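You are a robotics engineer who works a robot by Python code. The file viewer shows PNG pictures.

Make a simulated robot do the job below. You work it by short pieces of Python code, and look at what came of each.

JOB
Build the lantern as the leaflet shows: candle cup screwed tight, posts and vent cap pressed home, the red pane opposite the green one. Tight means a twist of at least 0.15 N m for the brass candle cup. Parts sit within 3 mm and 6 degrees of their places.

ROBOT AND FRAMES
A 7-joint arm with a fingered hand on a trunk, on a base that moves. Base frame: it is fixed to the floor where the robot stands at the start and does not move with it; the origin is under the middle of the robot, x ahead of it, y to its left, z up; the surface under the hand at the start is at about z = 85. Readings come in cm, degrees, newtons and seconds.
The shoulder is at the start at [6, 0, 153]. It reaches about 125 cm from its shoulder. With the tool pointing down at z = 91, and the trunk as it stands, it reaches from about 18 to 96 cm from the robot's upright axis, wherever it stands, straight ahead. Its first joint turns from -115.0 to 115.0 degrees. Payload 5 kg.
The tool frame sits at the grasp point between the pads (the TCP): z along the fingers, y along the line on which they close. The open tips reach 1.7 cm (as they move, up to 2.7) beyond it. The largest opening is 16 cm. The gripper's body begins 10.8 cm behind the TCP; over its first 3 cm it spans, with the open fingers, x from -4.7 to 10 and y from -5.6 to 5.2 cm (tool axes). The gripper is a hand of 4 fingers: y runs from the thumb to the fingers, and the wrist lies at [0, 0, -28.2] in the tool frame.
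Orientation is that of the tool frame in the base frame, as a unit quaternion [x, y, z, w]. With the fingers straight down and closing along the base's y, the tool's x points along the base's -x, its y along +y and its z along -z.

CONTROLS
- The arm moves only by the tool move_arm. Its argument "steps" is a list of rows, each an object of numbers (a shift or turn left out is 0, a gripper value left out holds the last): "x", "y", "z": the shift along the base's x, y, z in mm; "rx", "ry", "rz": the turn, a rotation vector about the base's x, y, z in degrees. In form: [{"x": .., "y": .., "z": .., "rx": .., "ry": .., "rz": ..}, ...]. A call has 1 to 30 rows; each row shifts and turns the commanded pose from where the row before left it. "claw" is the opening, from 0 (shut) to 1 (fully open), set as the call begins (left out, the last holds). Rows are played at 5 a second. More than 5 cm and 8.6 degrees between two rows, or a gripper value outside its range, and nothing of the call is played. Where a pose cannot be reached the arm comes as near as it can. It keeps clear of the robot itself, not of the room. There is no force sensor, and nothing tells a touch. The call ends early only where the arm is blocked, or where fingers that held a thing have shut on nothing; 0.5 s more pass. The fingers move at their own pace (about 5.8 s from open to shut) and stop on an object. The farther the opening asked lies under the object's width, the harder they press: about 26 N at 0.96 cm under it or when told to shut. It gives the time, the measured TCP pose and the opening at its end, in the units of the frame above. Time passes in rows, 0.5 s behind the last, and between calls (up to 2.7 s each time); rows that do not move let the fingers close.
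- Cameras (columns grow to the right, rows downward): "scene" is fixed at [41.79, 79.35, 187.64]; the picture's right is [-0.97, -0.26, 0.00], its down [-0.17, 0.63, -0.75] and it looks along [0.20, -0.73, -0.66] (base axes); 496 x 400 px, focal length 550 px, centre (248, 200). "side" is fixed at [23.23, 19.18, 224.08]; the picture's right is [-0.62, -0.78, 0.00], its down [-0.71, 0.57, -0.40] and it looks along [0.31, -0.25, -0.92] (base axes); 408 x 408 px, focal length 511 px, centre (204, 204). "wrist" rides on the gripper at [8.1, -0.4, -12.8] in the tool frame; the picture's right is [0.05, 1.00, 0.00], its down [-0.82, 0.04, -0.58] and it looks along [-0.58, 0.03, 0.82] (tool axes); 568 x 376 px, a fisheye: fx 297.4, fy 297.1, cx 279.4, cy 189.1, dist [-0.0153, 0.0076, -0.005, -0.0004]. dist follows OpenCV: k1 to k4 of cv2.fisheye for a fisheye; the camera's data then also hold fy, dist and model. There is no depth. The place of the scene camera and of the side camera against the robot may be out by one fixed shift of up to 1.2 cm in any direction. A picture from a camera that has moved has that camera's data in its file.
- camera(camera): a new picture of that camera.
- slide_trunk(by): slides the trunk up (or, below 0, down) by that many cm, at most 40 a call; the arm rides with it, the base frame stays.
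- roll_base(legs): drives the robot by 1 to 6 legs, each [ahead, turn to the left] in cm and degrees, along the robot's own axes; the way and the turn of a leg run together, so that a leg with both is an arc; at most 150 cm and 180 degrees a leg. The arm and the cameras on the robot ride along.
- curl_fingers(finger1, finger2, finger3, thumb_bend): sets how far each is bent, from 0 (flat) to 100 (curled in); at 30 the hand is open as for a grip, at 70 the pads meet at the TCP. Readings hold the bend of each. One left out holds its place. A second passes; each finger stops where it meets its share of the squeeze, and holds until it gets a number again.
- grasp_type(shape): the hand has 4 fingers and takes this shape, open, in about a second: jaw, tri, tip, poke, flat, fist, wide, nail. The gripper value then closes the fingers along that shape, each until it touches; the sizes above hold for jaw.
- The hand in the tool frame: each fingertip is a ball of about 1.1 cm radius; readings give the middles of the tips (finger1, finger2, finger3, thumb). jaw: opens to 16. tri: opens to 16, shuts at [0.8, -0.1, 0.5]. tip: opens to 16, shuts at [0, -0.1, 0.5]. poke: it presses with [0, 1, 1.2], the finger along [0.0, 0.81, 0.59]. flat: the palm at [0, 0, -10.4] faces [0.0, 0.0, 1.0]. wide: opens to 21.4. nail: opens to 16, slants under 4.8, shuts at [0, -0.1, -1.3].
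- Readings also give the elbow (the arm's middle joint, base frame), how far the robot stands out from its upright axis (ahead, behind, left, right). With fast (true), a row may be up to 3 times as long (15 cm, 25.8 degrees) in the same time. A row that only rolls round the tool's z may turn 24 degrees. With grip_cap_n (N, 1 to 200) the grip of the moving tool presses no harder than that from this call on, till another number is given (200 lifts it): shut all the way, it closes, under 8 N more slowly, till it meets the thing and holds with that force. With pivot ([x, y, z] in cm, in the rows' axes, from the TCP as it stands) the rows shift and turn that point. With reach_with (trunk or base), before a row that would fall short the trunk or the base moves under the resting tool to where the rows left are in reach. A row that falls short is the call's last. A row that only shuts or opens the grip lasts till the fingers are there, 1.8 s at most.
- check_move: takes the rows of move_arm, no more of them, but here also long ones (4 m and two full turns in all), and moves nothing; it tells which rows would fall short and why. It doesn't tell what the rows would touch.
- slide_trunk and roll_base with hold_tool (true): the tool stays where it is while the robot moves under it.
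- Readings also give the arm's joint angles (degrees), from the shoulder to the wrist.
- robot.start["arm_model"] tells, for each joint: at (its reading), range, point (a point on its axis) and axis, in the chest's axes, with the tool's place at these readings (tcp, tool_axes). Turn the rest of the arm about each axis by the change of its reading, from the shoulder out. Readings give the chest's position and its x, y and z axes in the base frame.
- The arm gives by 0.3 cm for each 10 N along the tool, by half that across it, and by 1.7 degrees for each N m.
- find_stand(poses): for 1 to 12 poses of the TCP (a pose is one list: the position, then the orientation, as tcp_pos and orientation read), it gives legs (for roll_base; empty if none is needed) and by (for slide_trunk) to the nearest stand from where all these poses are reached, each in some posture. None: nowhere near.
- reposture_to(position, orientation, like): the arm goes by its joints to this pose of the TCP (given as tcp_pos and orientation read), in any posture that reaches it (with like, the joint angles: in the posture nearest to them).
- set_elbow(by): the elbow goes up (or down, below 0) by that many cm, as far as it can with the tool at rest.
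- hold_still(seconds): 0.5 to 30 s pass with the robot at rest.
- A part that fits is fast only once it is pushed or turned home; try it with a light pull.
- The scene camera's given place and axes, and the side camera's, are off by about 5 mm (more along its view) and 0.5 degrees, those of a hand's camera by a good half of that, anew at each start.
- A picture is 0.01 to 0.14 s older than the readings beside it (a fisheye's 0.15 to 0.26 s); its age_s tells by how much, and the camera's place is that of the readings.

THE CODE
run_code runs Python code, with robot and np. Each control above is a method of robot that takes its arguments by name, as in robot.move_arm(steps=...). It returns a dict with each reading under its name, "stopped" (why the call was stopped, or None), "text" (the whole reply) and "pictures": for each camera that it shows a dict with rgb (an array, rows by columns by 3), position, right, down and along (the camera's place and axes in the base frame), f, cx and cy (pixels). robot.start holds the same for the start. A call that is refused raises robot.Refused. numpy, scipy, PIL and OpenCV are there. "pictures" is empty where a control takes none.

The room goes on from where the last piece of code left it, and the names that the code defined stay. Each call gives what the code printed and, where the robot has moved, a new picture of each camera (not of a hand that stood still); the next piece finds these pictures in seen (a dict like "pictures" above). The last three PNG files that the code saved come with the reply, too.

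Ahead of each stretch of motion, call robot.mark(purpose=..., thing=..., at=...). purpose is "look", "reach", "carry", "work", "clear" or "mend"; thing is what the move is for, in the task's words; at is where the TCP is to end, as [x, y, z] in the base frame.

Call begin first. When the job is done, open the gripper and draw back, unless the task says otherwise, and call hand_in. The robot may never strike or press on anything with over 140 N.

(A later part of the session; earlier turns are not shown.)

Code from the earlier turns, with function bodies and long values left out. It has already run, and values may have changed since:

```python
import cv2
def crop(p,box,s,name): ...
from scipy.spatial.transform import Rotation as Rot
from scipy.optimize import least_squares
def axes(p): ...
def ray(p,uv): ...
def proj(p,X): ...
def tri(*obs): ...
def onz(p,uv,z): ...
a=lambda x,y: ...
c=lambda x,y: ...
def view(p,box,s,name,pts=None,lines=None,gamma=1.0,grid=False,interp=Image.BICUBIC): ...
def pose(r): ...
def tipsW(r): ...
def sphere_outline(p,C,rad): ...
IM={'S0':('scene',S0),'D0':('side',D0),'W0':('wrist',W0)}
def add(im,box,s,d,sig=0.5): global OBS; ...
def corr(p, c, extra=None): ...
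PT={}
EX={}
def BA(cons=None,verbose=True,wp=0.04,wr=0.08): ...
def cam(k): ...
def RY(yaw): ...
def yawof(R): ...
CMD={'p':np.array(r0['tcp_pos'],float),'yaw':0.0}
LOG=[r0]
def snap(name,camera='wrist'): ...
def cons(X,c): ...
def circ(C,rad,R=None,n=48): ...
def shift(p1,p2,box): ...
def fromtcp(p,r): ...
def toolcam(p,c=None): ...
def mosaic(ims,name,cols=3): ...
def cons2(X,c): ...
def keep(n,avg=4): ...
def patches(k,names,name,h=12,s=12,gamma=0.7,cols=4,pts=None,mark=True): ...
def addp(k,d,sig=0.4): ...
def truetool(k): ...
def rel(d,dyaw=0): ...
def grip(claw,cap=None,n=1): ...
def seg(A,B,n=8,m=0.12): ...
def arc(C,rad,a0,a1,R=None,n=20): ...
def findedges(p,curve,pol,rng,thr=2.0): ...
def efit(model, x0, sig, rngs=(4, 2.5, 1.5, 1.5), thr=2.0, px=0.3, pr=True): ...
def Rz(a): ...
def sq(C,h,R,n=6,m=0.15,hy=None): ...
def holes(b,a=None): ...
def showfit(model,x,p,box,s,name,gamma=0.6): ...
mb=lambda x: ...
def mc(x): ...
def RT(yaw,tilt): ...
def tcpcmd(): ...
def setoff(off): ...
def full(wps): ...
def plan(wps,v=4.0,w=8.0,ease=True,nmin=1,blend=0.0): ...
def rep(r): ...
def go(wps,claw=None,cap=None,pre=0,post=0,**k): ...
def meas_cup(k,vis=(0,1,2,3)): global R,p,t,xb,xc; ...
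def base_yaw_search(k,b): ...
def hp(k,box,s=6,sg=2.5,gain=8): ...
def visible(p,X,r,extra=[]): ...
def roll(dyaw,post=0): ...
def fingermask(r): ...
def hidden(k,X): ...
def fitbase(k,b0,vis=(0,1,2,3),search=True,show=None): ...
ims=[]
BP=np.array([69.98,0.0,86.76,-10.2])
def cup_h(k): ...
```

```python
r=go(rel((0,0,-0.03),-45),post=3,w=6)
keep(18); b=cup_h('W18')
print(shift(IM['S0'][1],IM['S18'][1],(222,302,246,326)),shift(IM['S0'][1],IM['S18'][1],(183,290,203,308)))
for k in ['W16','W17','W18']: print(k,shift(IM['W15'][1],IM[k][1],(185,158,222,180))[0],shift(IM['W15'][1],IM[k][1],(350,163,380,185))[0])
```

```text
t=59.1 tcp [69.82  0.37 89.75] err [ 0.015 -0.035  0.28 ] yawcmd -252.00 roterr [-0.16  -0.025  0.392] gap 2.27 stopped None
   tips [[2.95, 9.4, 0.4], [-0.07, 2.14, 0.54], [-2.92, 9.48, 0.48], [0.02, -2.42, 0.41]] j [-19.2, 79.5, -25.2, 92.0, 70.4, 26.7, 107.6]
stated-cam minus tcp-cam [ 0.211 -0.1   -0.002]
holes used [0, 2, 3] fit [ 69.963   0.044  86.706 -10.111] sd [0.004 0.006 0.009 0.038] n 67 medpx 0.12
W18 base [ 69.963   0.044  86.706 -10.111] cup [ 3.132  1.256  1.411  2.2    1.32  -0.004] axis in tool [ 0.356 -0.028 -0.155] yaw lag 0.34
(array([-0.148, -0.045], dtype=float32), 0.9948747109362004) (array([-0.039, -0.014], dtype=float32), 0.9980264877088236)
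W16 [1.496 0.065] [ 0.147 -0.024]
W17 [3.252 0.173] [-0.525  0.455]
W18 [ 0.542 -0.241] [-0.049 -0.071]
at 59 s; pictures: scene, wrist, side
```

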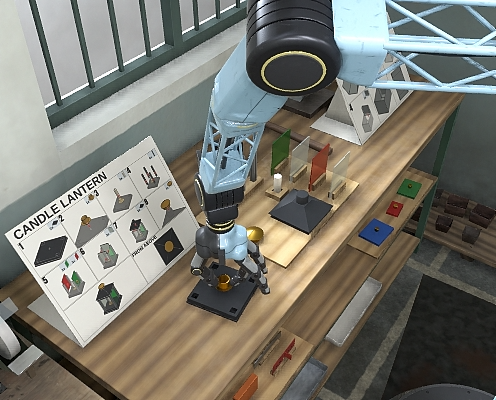

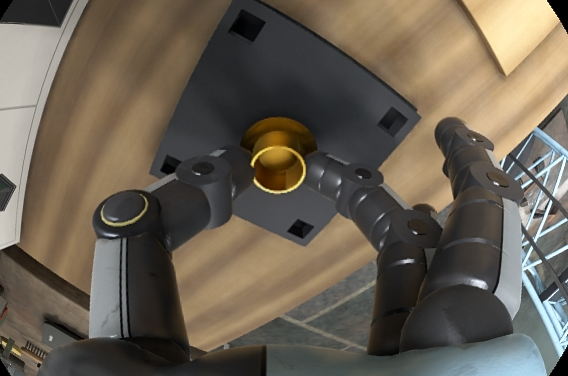

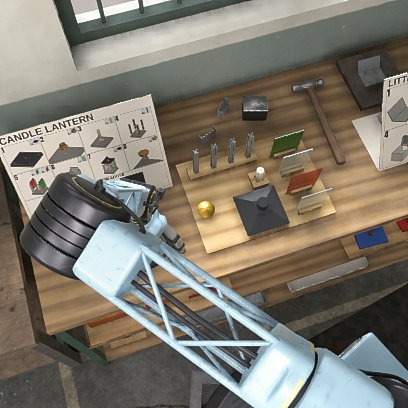

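```python
print([l for l in r['text'].split('\n') if 'allow' in l])
r=go(rel((0,0,-0.03),-58),post=3,cap=200)
keep(19); b=cup_h('W19')
print(shift(IM['S0'][1],IM['S19'][1],(222,302,246,326)),shift(IM['S0'][1],IM['S19'][1],(183,290,203,308)))
```

```text
["joints allow a turn about the tool's z of: [60.0, -360.0]"]
t=61.8 tcp [70.29  0.34 89.8 ] err [ 0.16  -0.057  0.36 ] yawcmd -310.00 roterr [0.159 0.201 0.567] gap 2.18 stopped None
   tips [[2.95, 9.4, 0.4], [-0.07, 2.14, 0.54], [-2.92, 9.48, 0.48], [-0.01, -2.38, 0.4]] j [-24.0, 82.2, -32.0, 91.3, 77.9, 33.1, 163.0]
stated-cam minus tcp-cam [-0.094  0.141  0.011]
holes used [0, 1, 2, 3] fit [ 70.063   0.051  86.745 -10.123] sd [0.005 0.006 0.009 0.036] n 87 medpx 0.14
W19 base [ 70.063   0.051  86.745 -10.123] cup [ 3.123  1.263  1.411  2.2    1.301 -0.01 ] axis in tool [ 0.369  0.003 -0.145] yaw lag 0.45
(array([-0.253,  1.332], dtype=float32), 0.534839438904211) (array([-0.028, -0.114], dtype=float32), 0.9918679319189949)
at 62 s; pictures: scene, wrist, side
```

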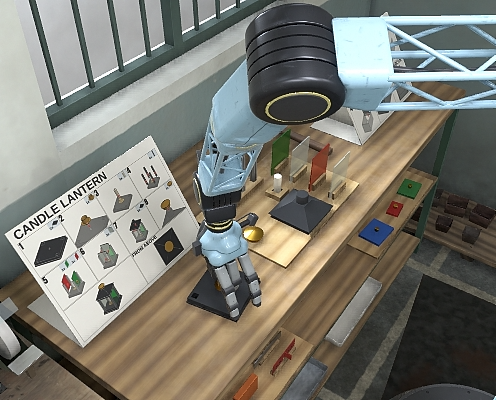

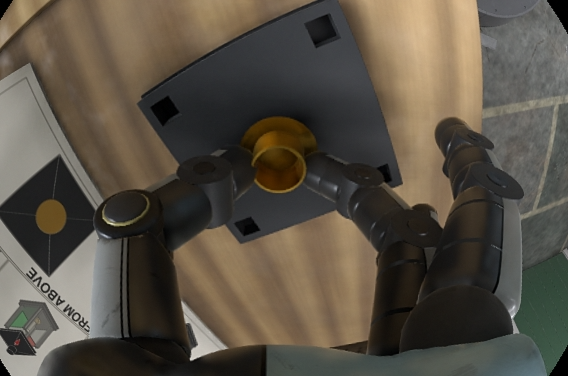

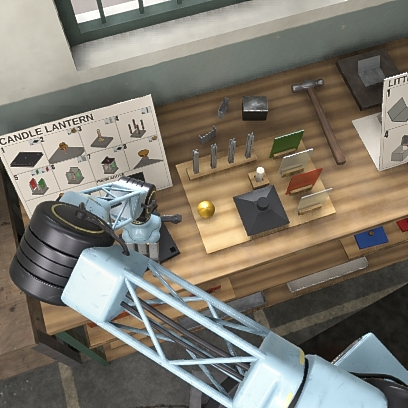

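```python
r=go(rel((0,0,0.45)),claw=0.28,nmin=2,post=3)
keep(20); b=cup_h('W20')
# yaw change from distant features
def rot_between(k1,k2,mask):
    p1,p2=cam(k1),cam(k2); g=lambda p:cv2.cvtColor(np.asarray(p['rgb']).astype(np.uint8),cv2.COLOR_RGB2GRAY)
    M=np.zeros((376,568),np.uint8)
    for b_ in mask: M[b_[1]:b_[3],b_[0]:b_[2]]=255
    u=cv2.goodFeaturesToTrack(g(p1),150,0.02,5,mask=M); v,st,_=cv2.calcOpticalFlowPyrLK(g(p1),g(p2),u,None,winSize=(15,15))
    u=u[st[:,0]==1,0]+.5; v=v[st[:,0]==1,0]+.5; X=np.array([onz(p1,a,86.75) for a in u]); t=truetool(k1)[0]
    s=least_squares(lambda x:(proj(p1,Rz(x[3]).apply(X-t)+t+x[:3])-v).ravel(),np.zeros(4),loss='cauchy',f_scale=0.3); return s.x,np.median(abs(s.fun)),len(u)
print(rot_between('W19','W20',[(130,85,190,130),(295,0,350,55),(225,215,265,248)]))
```

```text
t=64.0 tcp [70.26  0.23 90.03] err [ 0.13  -0.167  0.14 ] yawcmd -310.00 roterr [0.055 0.152 0.567] gap 4.36 stopped None
   tips [[3.06, 11.89, -0.97], [-0.11, 3.33, 0.72], [-2.94, 12.5, -1.59], [0.01, -3.46, 0.44]] j [-24.0, 81.8, -32.0, 91.7, 77.8, 33.0, 162.9]
stated-cam minus tcp-cam [-0.193  0.088  0.104]
holes used [0, 1, 3] fit [ 70.035  -0.045  86.522 -10.161] sd [0.005 0.005 0.01  0.039] n 67 medpx 0.12
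W20 base [ 70.035  -0.045  86.522 -10.161] cup [ 3.138  1.261  1.409  2.2    1.295 -0.002] axis in tool [0.357 0.003 0.31 ] yaw lag 0.47
(array([-0.005,  0.013, -0.443, -0.03 ]), np.float64(0.08817138836094784), 30)
at 64 s; pictures: scene, wrist, side
```

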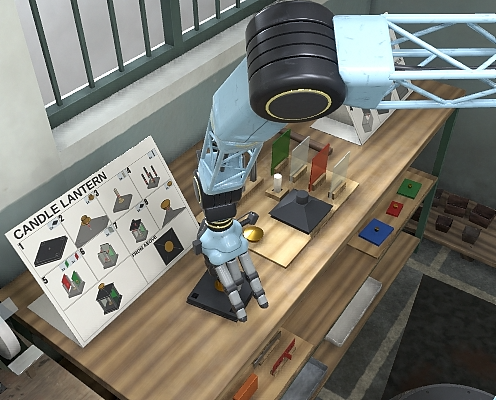

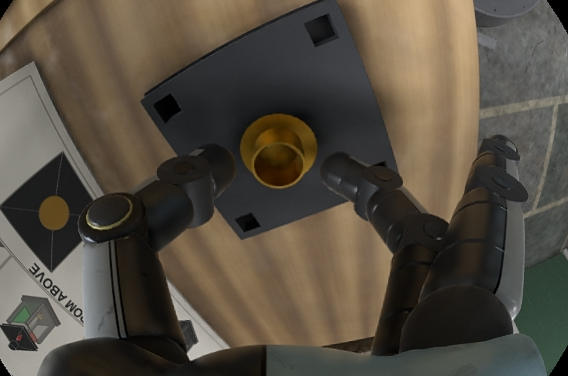

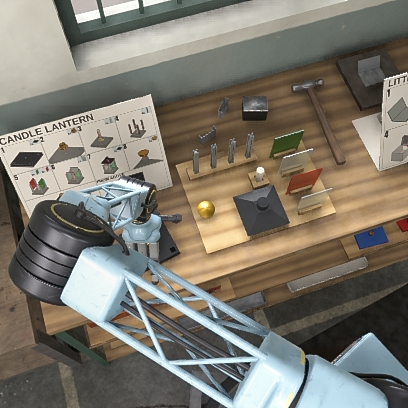

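```python
setoff([0,0,0]); print(CMD)
rows=plan([[69.93,0.06,89.88,CMD['yaw']]]); CMD['p']=np.array([69.93,0.06,89.88])
rows+=[{'rz':a['rz']} for a in plan([rel((0,0,0),428)],w=22)]+[{'x':0}]*3
r=robot.move_arm(steps=rows); LOG.append(r); CMD['yaw']+=428; rep(r)
keep(21); b=cup_h('W21')
```

```text
{'p': array([70.13 ,  0.397, 89.89 ]), 'yaw': -310.0, 'tilt': array([0., 0.]), 'off': array([0., 0., 0.])}
t=69.5 tcp [70.06 -0.1  90.17] err [ 0.13 -0.16  0.29] yawcmd 118.00 roterr [-0.255  0.02   0.407] gap 4.36 stopped None
   tips [[3.06, 12.43, -1.5], [-0.11, 3.33, 0.72], [-2.94, 12.5, -1.59], [0.01, -3.46, 0.44]] j [21.1, 79.4, 26.4, 92.1, -70.5, 27.4, -156.0]
stated-cam minus tcp-cam [0.04  0.021 0.001]
holes used [0, 2, 3] fit [ 70.031  -0.031  86.695 -10.277] sd [0.006 0.006 0.011 0.039] n 61 medpx 0.11
W21 base [ 70.031  -0.031  86.695 -10.277] cup [ 3.104  1.256  1.412  2.2    1.272 -0.012] axis in tool [-0.059 -0.002  0.284] yaw lag 0.42
at 70 s; pictures: scene, wrist, side
```

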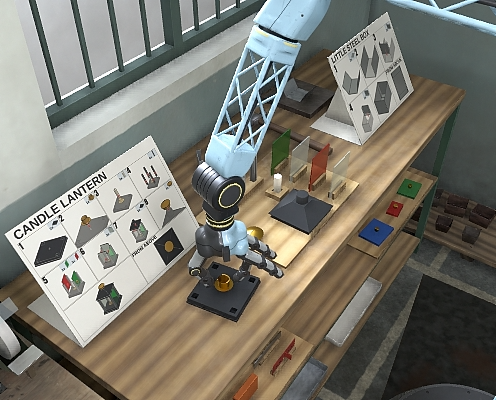

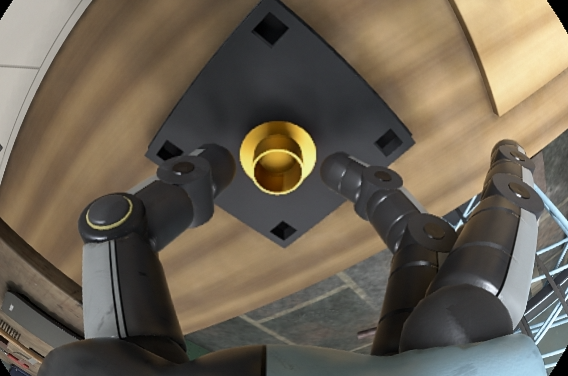

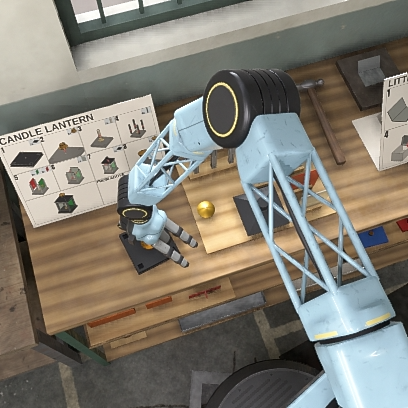

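```python
CMD['p']+=np.array([0,0,0.29]); CMD['yaw']+=0.45
r=go(rel((0,0,-0.3)),claw=0,nmin=2,post=5)
keep(22); b=cup_h('W22')
r=go([rel((0,0.03,-0.2),-10),rel((0,0.1,-0.25),-115)],post=3)
keep(23); b=cup_h('W23')
```

```text
t=71.4 tcp [69.83 -0.06 89.81] err [-0.1  -0.12 -0.06] yawcmd 118.45 roterr [-0.335  0.333 -0.043] gap 2.18 stopped None
   tips [[2.97, 10.68, -0.24], [-0.01, 2.14, 0.71], [-3.04, 10.72, -0.28], [-0.03, -2.36, 0.39]] j [21.0, 79.7, 26.3, 91.8, -70.5, 27.5, -156.0]
stated-cam minus tcp-cam [ 0.089  0.094 -0.045]
holes used [0, 2, 3] fit [ 69.953  -0.021  86.711 -10.133] sd [0.006 0.006 0.01  0.04 ] n 62 medpx 0.12
W22 base [ 69.953  -0.021  86.711 -10.133] cup [ 3.103  1.256  1.415  2.2    1.287 -0.008] axis in tool [ 0.033 -0.101 -0.096] yaw lag -0.18
t=75.5 tcp [70.08  0.05 89.82] err [ 0.15 -0.11  0.2 ] yawcmd 3.45 roterr [ 0.354 -0.333 -0.357] gap 2.21 stopped None
   tips [[2.99, 9.53, 0.47], [-0.01, 2.14, 0.71], [-2.99, 9.94, 0.31], [-0.03, -2.39, 0.35]] j [7.8, 75.7, 8.9, 91.8, -32.3, 14.7, -67.3]
stated-cam minus tcp-cam [-0.133  0.134 -0.097]
holes used [1, 2, 3] fit [ 70.066  -0.017  86.8   -10.136] sd [0.005 0.005 0.01  0.035] n 72 medpx 0.13
W23 base [ 70.066  -0.017  86.8   -10.136] cup [ 3.056  1.254  1.411  2.2    1.233 -0.007] axis in tool [ 0.015 -0.085 -0.181] yaw lag -0.36
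at 76 s; pictures: scene, wrist, side
```

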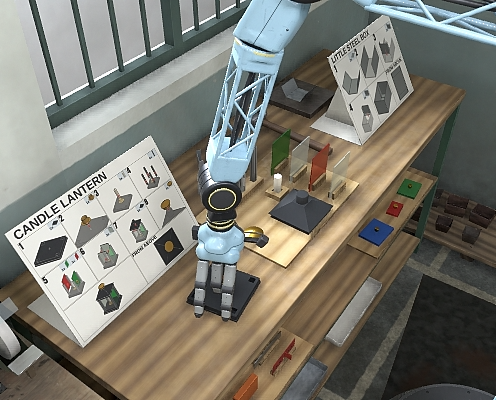

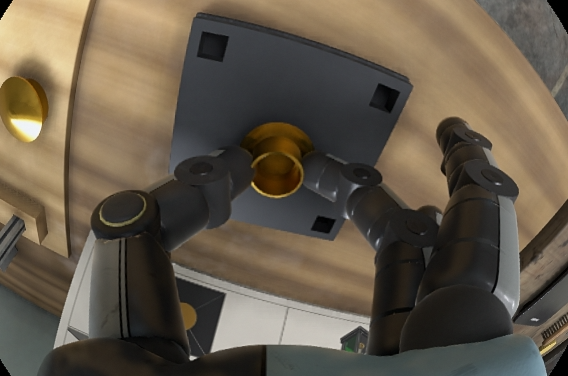

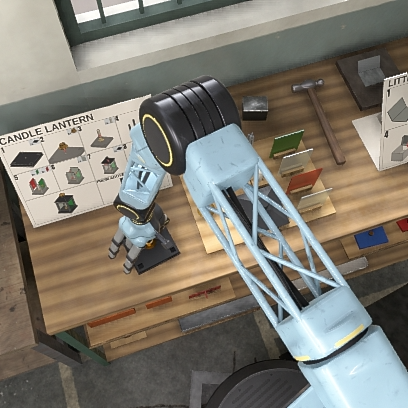

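```python
r=go(rel((0,0.02,-0.12),-160),post=3)
keep(24); b=cup_h('W24')
print(shift(IM['S0'][1],IM['S24'][1],(222,302,246,326)),shift(IM['S0'][1],IM['S24'][1],(183,290,203,308)))
```

```text
t=80.8 tcp [70.31  0.14 89.63] err [ 0.38 -0.04  0.13] yawcmd -156.55 roterr [-0.468 -0.565  0.091] gap 2.11 stopped None
   tips [[3.0, 9.44, 0.55], [0.0, 1.88, 0.65], [-2.99, 9.94, 0.31], [-0.05, -2.32, 0.37]] j [-7.6, 76.0, -10.3, 91.6, 39.8, 15.7, 32.9]
stated-cam minus tcp-cam [ 0.071  0.048 -0.02 ]
holes used [0, 1, 3] fit [ 69.733  -0.036  86.967 -11.771] sd [0.009 0.008 0.015 0.047] n 48 medpx 0.13
W24 base [ 69.733  -0.036  86.967 -11.771] cup [ 3.2    1.223  1.368  2.2    1.599 -0.023] axis in tool [-0.594 -0.05  -0.54 ] yaw lag 1.66
(array([1.288, 0.006], dtype=float32), 0.9604620114013573) (array([ 1.845, -0.763], dtype=float32), 0.9951764449923522)
at 81 s; pictures: scene, wrist, side
```

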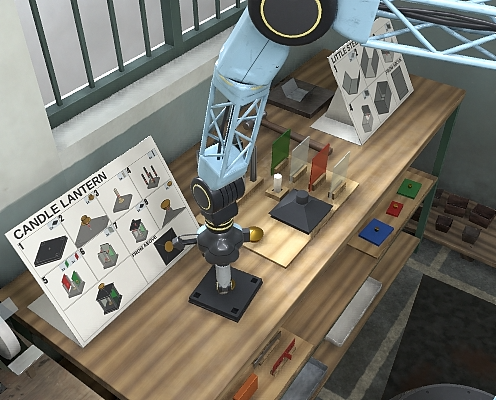

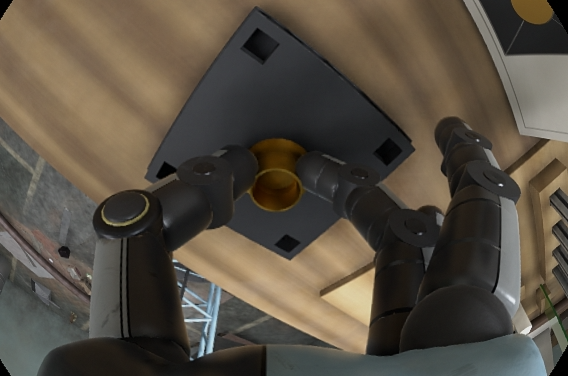

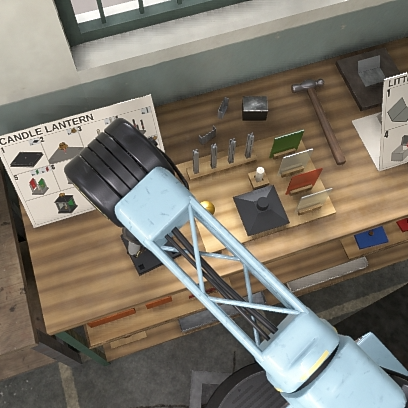

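```python
BP0=BP.copy()
def fitbase_fixed(ks,b0,vis=None):
    cs=[cam(k) for k in ks]
    m=lambda x:[(p,c,0) for p in cs for i in (vis or range(4)) for c in sq(holes(x)[i],0.725,Rz(x[3]),4,0.25)]
    return efit(m,b0,[1,1,0.001,5],rngs=(2,1.5,1,1))
fitbase_fixed(['S0'],BP); fitbase_fixed(['S11'],BP); bs=fitbase_fixed(['S24'],BP+[-0.35,-0.3,0,-1.5])
BP=np.array([69.65,-0.25,86.76,-12])
b=fitbase('W24',BP,show='a.png'); 
```

```text
fit [ 70.007   0.02   86.76  -10.111] sd [0.015 0.018 0.001 0.13 ] n 56 medpx 0.01
fit [ 70.029   0.027  86.76  -10.117] sd [0.016 0.017 0.001 0.134] n 54 medpx 0.03
fit [ 69.557  -0.087  86.76  -11.558] sd [0.016 0.019 0.001 0.142] n 50 medpx 0.02
holes used [0, 1, 3] fit [ 69.497  -0.142  86.737 -11.623] sd [0.005 0.006 0.011 0.036] n 72 medpx 0.14
at 81 s; pictures: a.png
```

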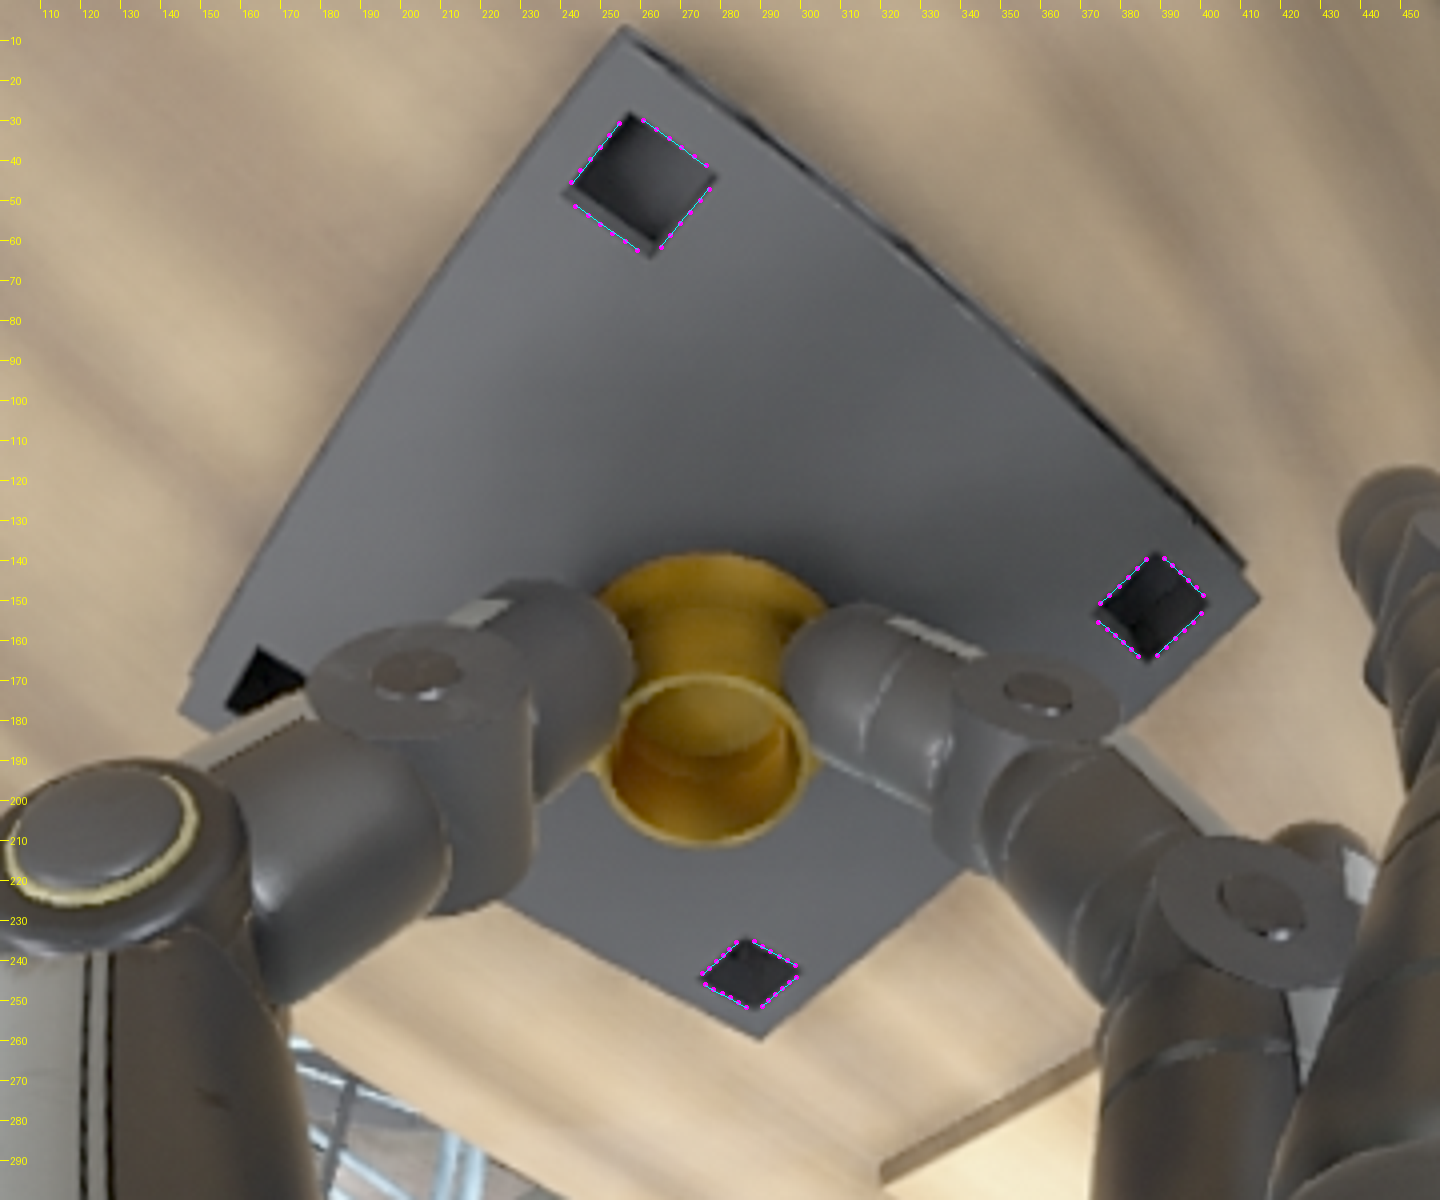

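```python
BP=np.array([69.52,-0.11,86.75,-11.6]); cup_h('W24')
robot.mark(purpose='clear',thing='candle cup',at=[70,0,95])
r=go(rel((0.2,0,0.3)),claw=0.29,nmin=2)
Cn=PT['candle']; print(Cn)
robot.mark(purpose='reach',thing='candle',at=[Cn[0],Cn[1],92.1])
r=go([rel((0,0,8),5),(67.5,-15,104,-50),(Cn[0],Cn[1]+0.1,104,3),(Cn[0],Cn[1]+0.1,100.5,3)],blend=5,v=4,post=3)
p=keep(25)
view(p,(0,0,568,376),2.5,'a.png',pts=list(PT.values()),gamma=0.8)
BPn=fitbase_fixed(['S25','D25'],BP)
```

```text
holes used [0, 1, 3] fit [ 69.497  -0.142  86.736 -11.621] sd [0.005 0.006 0.011 0.036] n 72 medpx 0.13
W24 base [ 69.497  -0.142  86.736 -11.621] cup [ 3.062  1.259  1.409  2.2    1.253 -0.01 ] axis in tool [-0.855 -0.05  -0.311] yaw lag 0.10
t=81.7 tcp [70.21  0.13 89.81] err [ 0.08 -0.05  0.01] yawcmd -156.55 roterr [-0.224 -0.047 -0.133] gap 2.74 stopped None
   tips [[3.0, 9.44, 0.55], [0.05, 2.36, 0.56], [-2.99, 9.94, 0.31], [-0.01, -2.54, 0.29]] j [-7.9, 76.0, -10.7, 91.5, 39.8, 16.5, 33.3]
[ 65.791 -37.366  92.538]
t=88.5 tcp [ 65.75 -37.42 100.49] err [-0.041 -0.154 -0.01 ] yawcmd 3.00 roterr [-0.109 -0.232 -0.136] gap 4.63 stopped None
   tips [[2.94, 12.49, -1.53], [0.05, 3.4, 0.79], [-2.97, 12.31, -1.36], [0.0, -3.59, 0.35]] j [44.3, 68.9, 17.6, 88.3, -36.3, 28.5, -97.9]
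stated-cam minus tcp-cam [0.058 0.109 0.171]
fit [ 69.547  -0.099  86.75  -11.564] sd [0.012 0.013 0.001 0.1  ] n 114 medpx 0.12
at 88 s; pictures: scene, wrist, side, a.png
```

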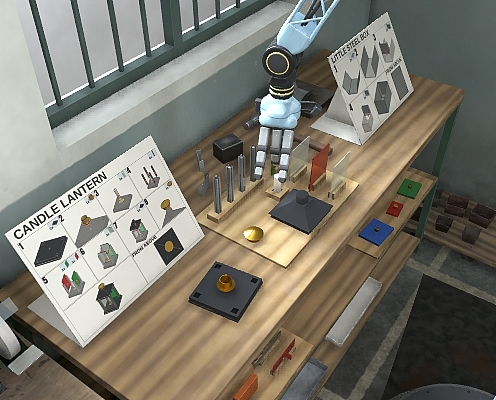

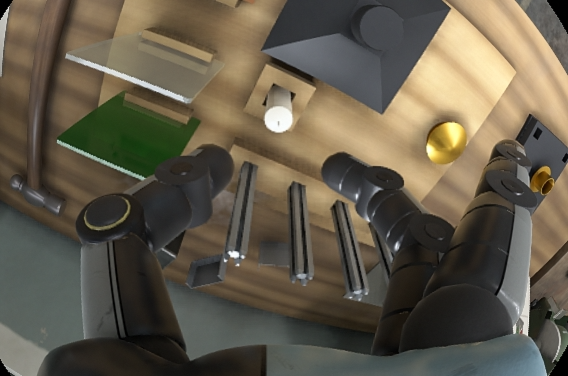

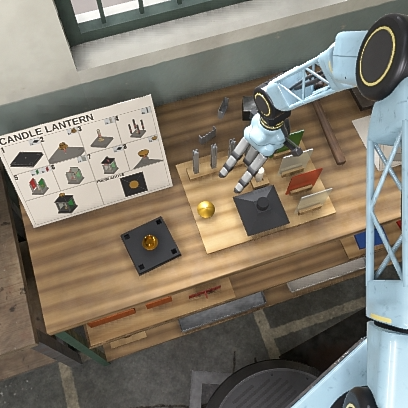

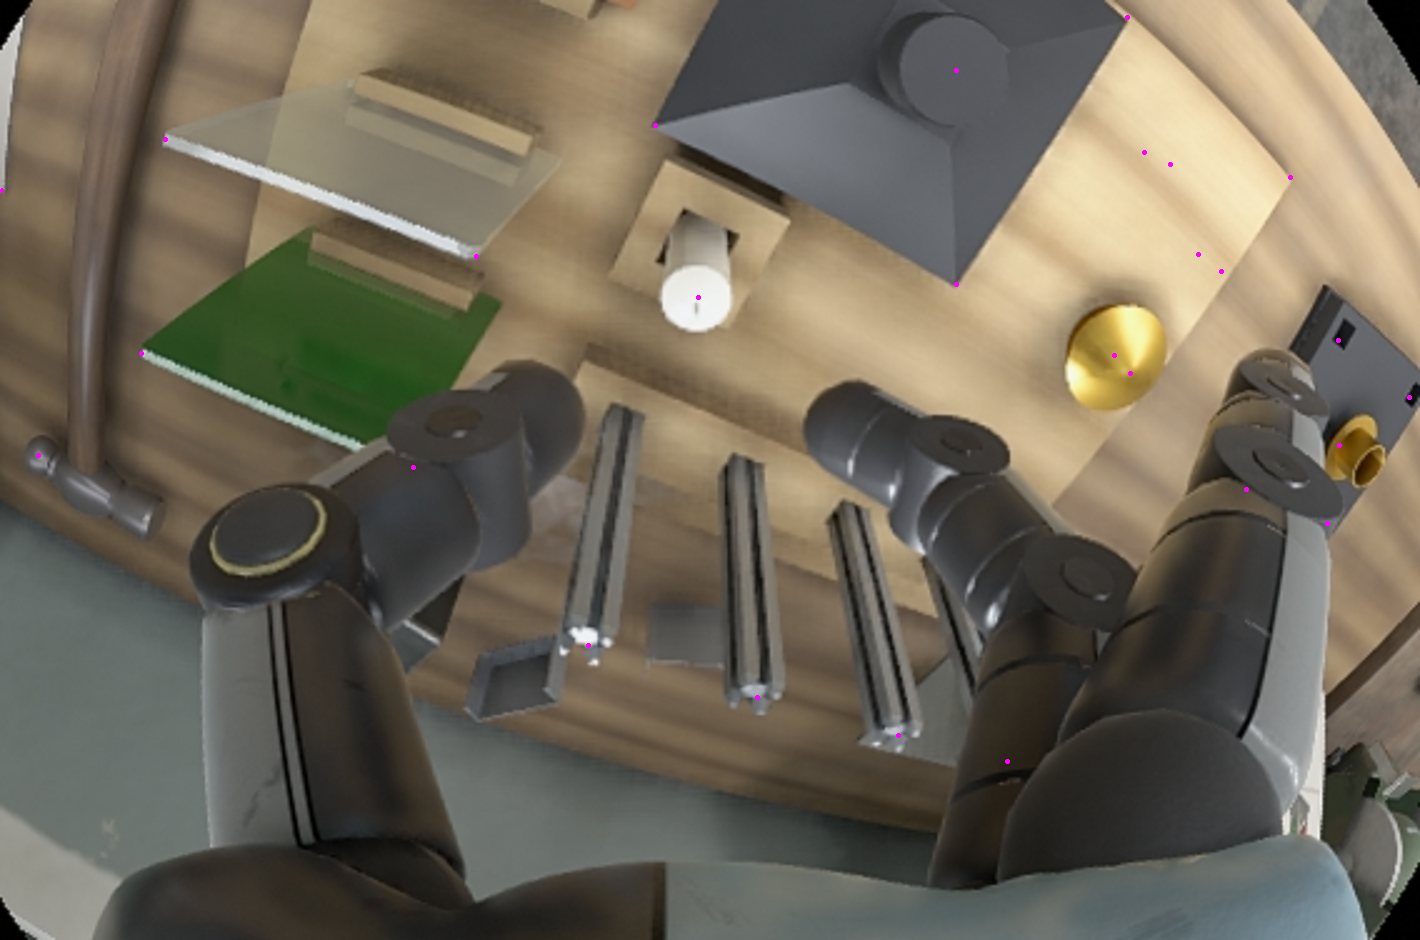

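```python
BP=np.array([69.52,-0.12,86.75,-11.6])
view(p,(210,150,390,310),8,'a.png',grid=10,gamma=0.7)
patches('W25',['roofa','roofb','roofd','trayB','c1','c2','g2','candle'],'b.png',h=18,s=9,gamma=0.9)
```

```text
at 88 s; pictures: a.png, b.png
```

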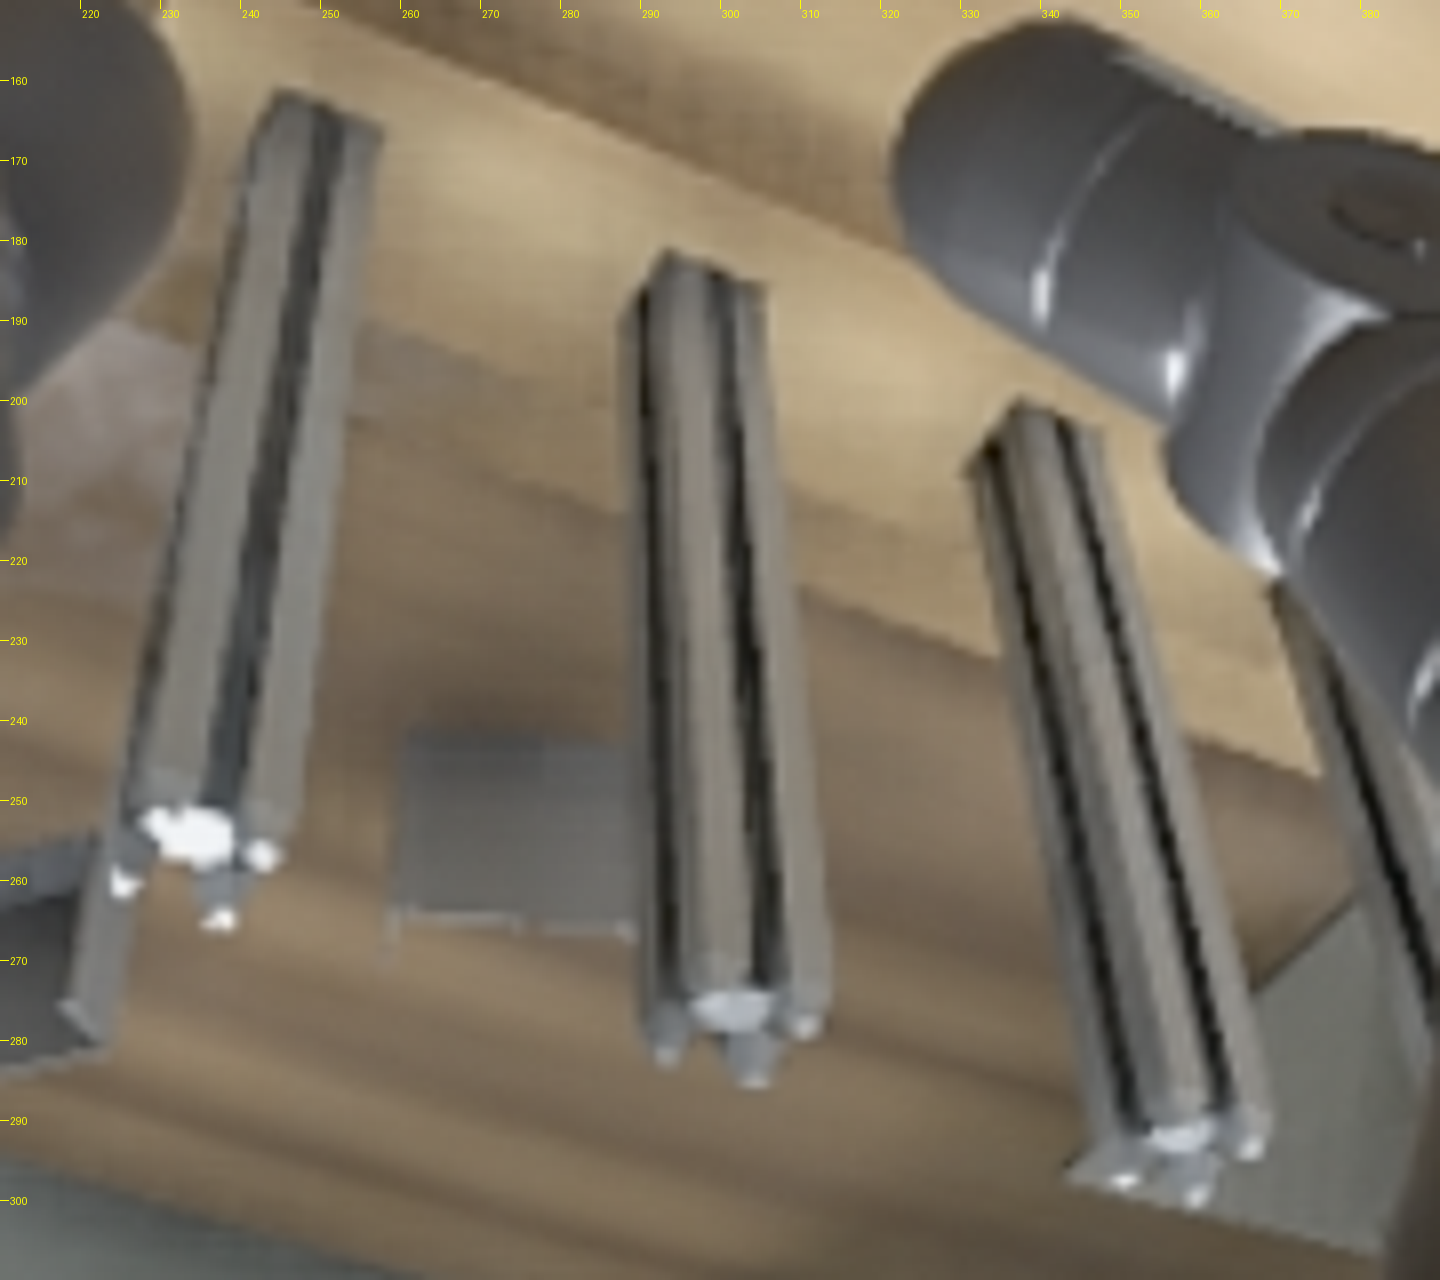

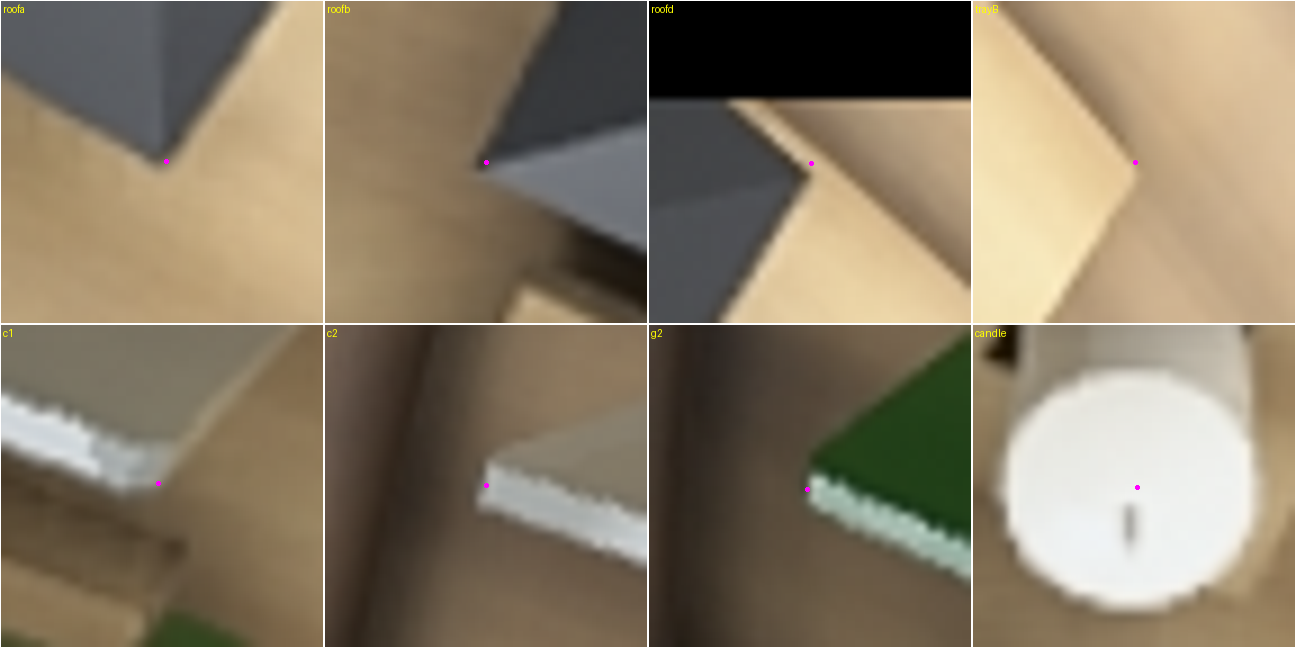

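```python
addp('W25',{'roofa':(163,171),'roofb':(474,170),'roofd':(813,175),'trayB':(1140,174),'c1':(160,480),'c2':(481,486),'g2':(806,488),'candle':(1130,489)})
add('W25',(210,150),8,{'post4':(190,870),'post3':(735,1040),'post2':(1184,1165)},0.5)
add('W1',(130,150),7,{'post4':(131,565),'post3':(394,750),'post2':(639,908),'post1':(856,1040)},0.7)
add('W25',(0,0),2.5,{'chim':(953,71),'ham':(40,455)},0.7)
BA(cons2,wp=0.1,wr=0.1); print(EX)
t,R=truetool('W25'); p=cam('W25')
for k in ['candle','c1','c2','g1','g2','post4','post3','chim','r1']: print(k,R.inv().apply(PT[k]-t))
mcan=lambda x:[(p,arc(x[:3],x[3],0,350,None,36),0)]
xk=efit(mcan,list(PT['candle'])+[1.05],[.2,.2,.01,.1],rngs=(2,1,1))
```

```text
cost 33.66272062955417 218
scene [-0.204 -0.342 -0.464 -0.229 -0.309  0.075] [0.535 0.506 0.512 0.197 0.21  0.168]
side [ 0.639 -0.334  0.944 -0.121  0.262  0.168] [0.597 0.576 0.42  0.229 0.237 0.148]
wrist [ 0.086 -0.081 -0.119  0.149  0.053 -0.313] [0.07  0.065 0.1   0.137 0.136 0.145]
h_far_right [74.12  -5.842 86.704] [0.116 0.138 0.155]
h_far_left [75.893  3.983 86.705] [0.133 0.167 0.156]
h_near_left [66.071  5.754 86.71 ] [0.121 0.162 0.156]
h_near_right [64.296 -4.068 86.705] [0.099 0.132 0.154]
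stud [70.08  -0.06  87.143] [0.124 0.174 0.168]
post1 [ 79.239 -24.286  99.538] [0.163 0.138 0.152]
post2 [ 77.381 -29.404  99.539] [0.147 0.11  0.149]
post3 [ 75.47  -34.544  99.537] [0.142 0.099 0.151]
post4 [ 73.597 -39.717  99.537] [0.138 0.097 0.152]
candle [ 65.785 -37.426  92.54 ] [0.117 0.081 0.227]
chim [ 57.778 -31.207  92.824] [0.08  0.082 0.191]
cap [ 67.937 -18.835  88.471] [0.131 0.127 0.207]
cup [ 58.916 -20.568  88.956] [0.078 0.103 0.198]
roofa [ 65.984 -27.426  87.339] [0.089 0.081 0.146]
roofb [ 61.528 -39.455  87.326] [0.088 0.082 0.151]
roofc [ 49.509 -34.95   87.334] [0.089 0.086 0.151]
roofd [ 53.937 -22.939  87.349] [0.07  0.077 0.141]
g1 [ 69.219 -44.804  97.709] [0.159 0.158 0.145]
g2 [ 66.096 -53.444  97.715] [0.113 0.124 0.143]
c1 [ 63.099 -42.676  97.705] [0.09  0.084 0.144]
c2 [ 59.998 -51.202  97.712] [0.093 0.109 0.141]
r1 [ 56.987 -40.491  97.699] [0.088 0.084 0.146]
r2 [ 53.876 -48.934  97.722] [0.091 0.1   0.143]
d1 [ 50.886 -38.238  97.699] [0.079 0.078 0.145]
d2 [ 47.718 -46.777  97.713] [0.114 0.126 0.143]
trayB [ 57.513 -11.024  85.804] [0.081 0.115 0.152]
trayC [ 43.699 -48.421  85.796] [0.124 0.14  0.157]
leafB [ 45.188 -68.288  85.314] [0.161 0.184 0.296]
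leafT [ 59.516 -73.465 111.334] [0.262 0.184 0.219]
ham [ 79.598 -76.566  86.505] [0.231 0.264 0.268]
f0_0 [ 35.001 -54.499 113.864] [0.172 0.197 0.188]
f1_0 [ 38.027 -54.354 113.938] [0.156 0.178 0.181]
f2_0 [ 41.065 -54.401 113.9  ] [0.157 0.178 0.18 ]
leafF [ 63.221 -74.816  85.096] [0.244 0.545 0.544]
dish [ 58.915 -20.561  86.971] [0.08  0.095 0.18 ]
cupB [ 62.431 -16.193  88.775] [0.08  0.101 0.143]
dishB [ 62.407 -16.185  86.901] [0.148 0.233 0.359]
caprim [ 67.817 -18.943  87.075] [0.101 0.114 0.249]
{'W0': array([ 0.021, -0.002,  0.031, -0.021, -0.004, -0.03 ]), 'W1': array([ 0.013, -0.146, -0.153, -0.   ,  0.04 ,  0.1  ]), 'W2': array([-0.052,  0.103,  0.156,  0.034, -0.013,  0.002]), 'W4': array([-0.003, -0.027,  0.057,  0.016, -0.018,  0.053]), 'W5': array([-0.001, -0.09 , -0.121,  0.008,  0.017, -0.055]), 'W25': array([ 0.046, -0.021, -0.033,  0.018, -0.01 , -0.098])}
candle [-0.048 -0.032  7.962]
c1 [ 2.884 -5.151  2.801]
c2 [  6.417 -13.508   2.803]
g1 [-3.119 -7.59   2.825]
g2 [  0.441 -16.058   2.829]
post4 [-7.758 -2.738  1.001]
post3 [-9.893  2.332  0.995]
chim [7.629 6.587 7.632]
r1 [ 8.876 -2.657  2.778]
fit [ 65.795 -37.424  92.54    1.065] sd [0.008 0.007 0.01  0.005] n 36 medpx 0.12
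at 88 s; pictures: none, as the robot has not moved
```

```python
r=go(rel((0.05,0.0,-8.4)),v=2.5,post=2)
p=keep(26); t,R=truetool('W26')
xk=efit(mcan,list(PT['candle'])+[1.065],[.3,.3,.3,.003],rngs=(5,3,1,1)); print(R.inv().apply(xk[:3]-t))
showfit(mcan,xk,p,(190,90,370,230),7,'a.png',gamma=0.9)
```

```text
t=91.1 tcp [ 66.   -37.16  92.1 ] err [0.159 0.106 0.   ] yawcmd 3.00 roterr [-0.226 -0.121 -0.136] gap 4.63 stopped None
   tips [[2.94, 12.49, -1.53], [0.05, 3.4, 0.79], [-2.97, 12.31, -1.36], [0.0, -3.59, 0.35]] j [43.1, 77.3, 15.8, 82.1, -37.4, 25.7, -97.9]
stated-cam minus tcp-cam [-0.077  0.092  0.074]
fit [ 65.937 -37.378  92.509   1.065] sd [0.032 0.005 0.049 0.003] n 36 medpx 0.12
[ 0.078 -0.211 -0.405]
at 91 s; pictures: scene, wrist, side, a.png
```

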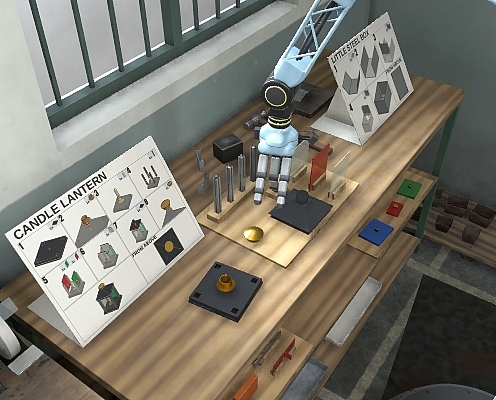

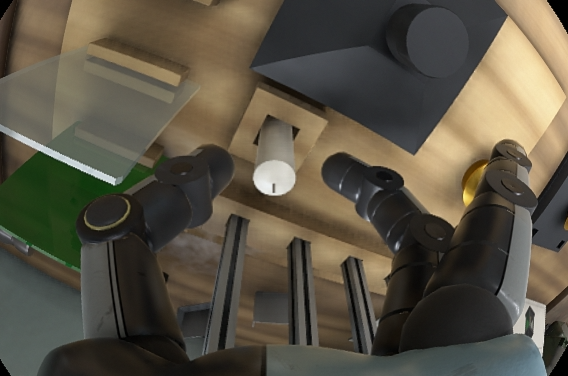

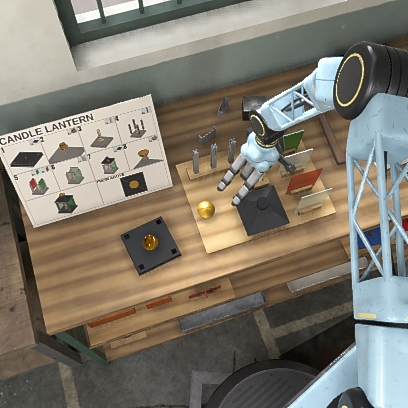

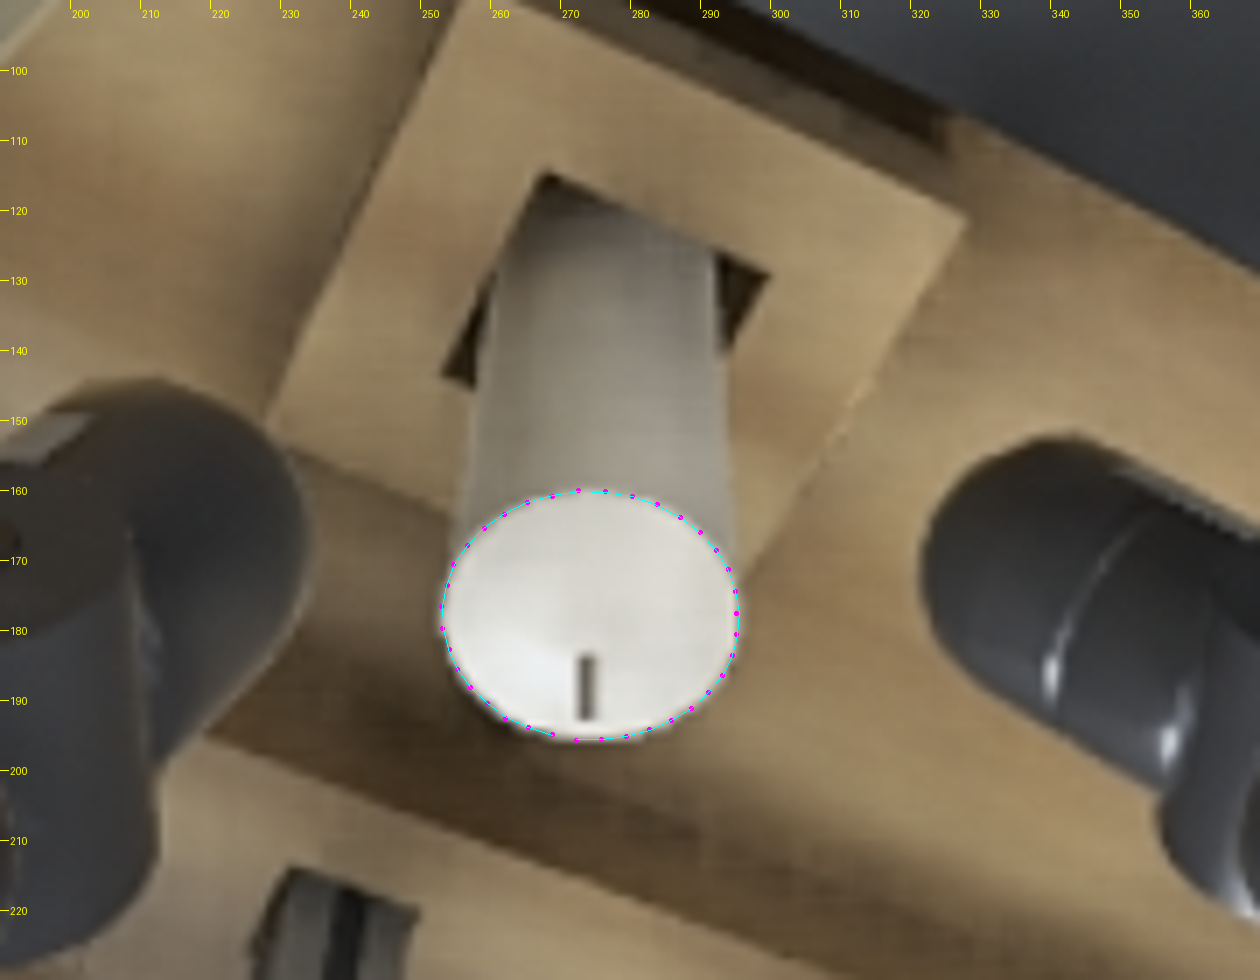

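```python
r=go(rel((-0.06,-0.15,0)),claw=0,cap=8,post=6)
p=keep(27); t,R=truetool('W27')
def cyl_sides(p,C,ax,rad,l0,l1,n=12):
    o=p['position']-C; o=o-ax*(o@ax); L=np.linalg.norm(o); o/=L; s=np.cross(ax,o); c=rad/L; sn=np.sqrt(1-c*c)
    return [seg(C+rad*(c*o+g*sn*s)+ax*l0,C+rad*(c*o+g*sn*s)+ax*l1,n,0) for g in (1,-1)]
def mcan2(x,l1=4.5):
    Rc=R*Rot.from_rotvec(np.radians([x[3],x[4],0])); C=t+R.apply(x[:3]); ax=Rc.apply([0,0,1])
    return [(p,arc(C,1.065,0,350,Rc,36),0)]+[(p,c,0) for c in cyl_sides(p,C,ax,1.065,3.0,l1)]
xk=efit(mcan2,[0,-0.05,-0.4,0,0],[.3,.3,.1,3,1],rngs=(3,2,1,1))
showfit(mcan2,xk,p,(220,100,340,210),8,'a.png',gamma=0.9)
assert r['finger_gap']>1.5
robot.mark(purpose='carry',thing='candle',at=[BP[0],BP[1],94.2])
r=go([rel((0,0,7)),rel((0,3,12)),(BP[0],BP[1]-4,102,3),(BP[0],BP[1],100,3),(BP[0],BP[1],97,3)],blend=3,v=3.5,post=3)
p=keep(28); t,R=truetool('W28')
view(p,(160,40,400,230),5.5,'b.png',gamma=0.7,grid=10,pts=holes(BP))
```

```text
t=93.0 tcp [ 65.77 -37.51  92.21] err [-0.011 -0.094  0.11 ] yawcmd 3.00 roterr [-0.112 -0.118 -0.136] gap 1.61 stopped None
   tips [[2.99, 11.36, -0.71], [-0.07, 1.75, 0.63], [-3.03, 11.18, -0.43], [-0.03, -2.17, 0.38]] j [43.4, 77.5, 15.9, 81.9, -37.4, 25.9, -98.2]
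stated-cam minus tcp-cam [-0.028  0.298 -0.005]
fit [ 0.12  -0.165 -0.497 -0.359 -0.016] sd [0.019 0.004 0.029 0.09  0.314] n 59 medpx 0.12
t=97.4 tcp [69.7  -0.24 96.81] err [ 0.18 -0.12 -0.19] yawcmd 3.00 roterr [ 0.115  0.003 -0.136] gap 1.62 stopped None
   tips [[2.98, 10.1, 0.2], [-0.07, 1.75, 0.63], [-3.01, 10.23, 0.16], [-0.03, -2.17, 0.38]] j [9.0, 67.9, 10.1, 98.0, -32.2, 16.9, -66.9]
stated-cam minus tcp-cam [-0.135  0.209  0.101]
at 97 s; pictures: scene, wrist, side, a.png, b.png
```

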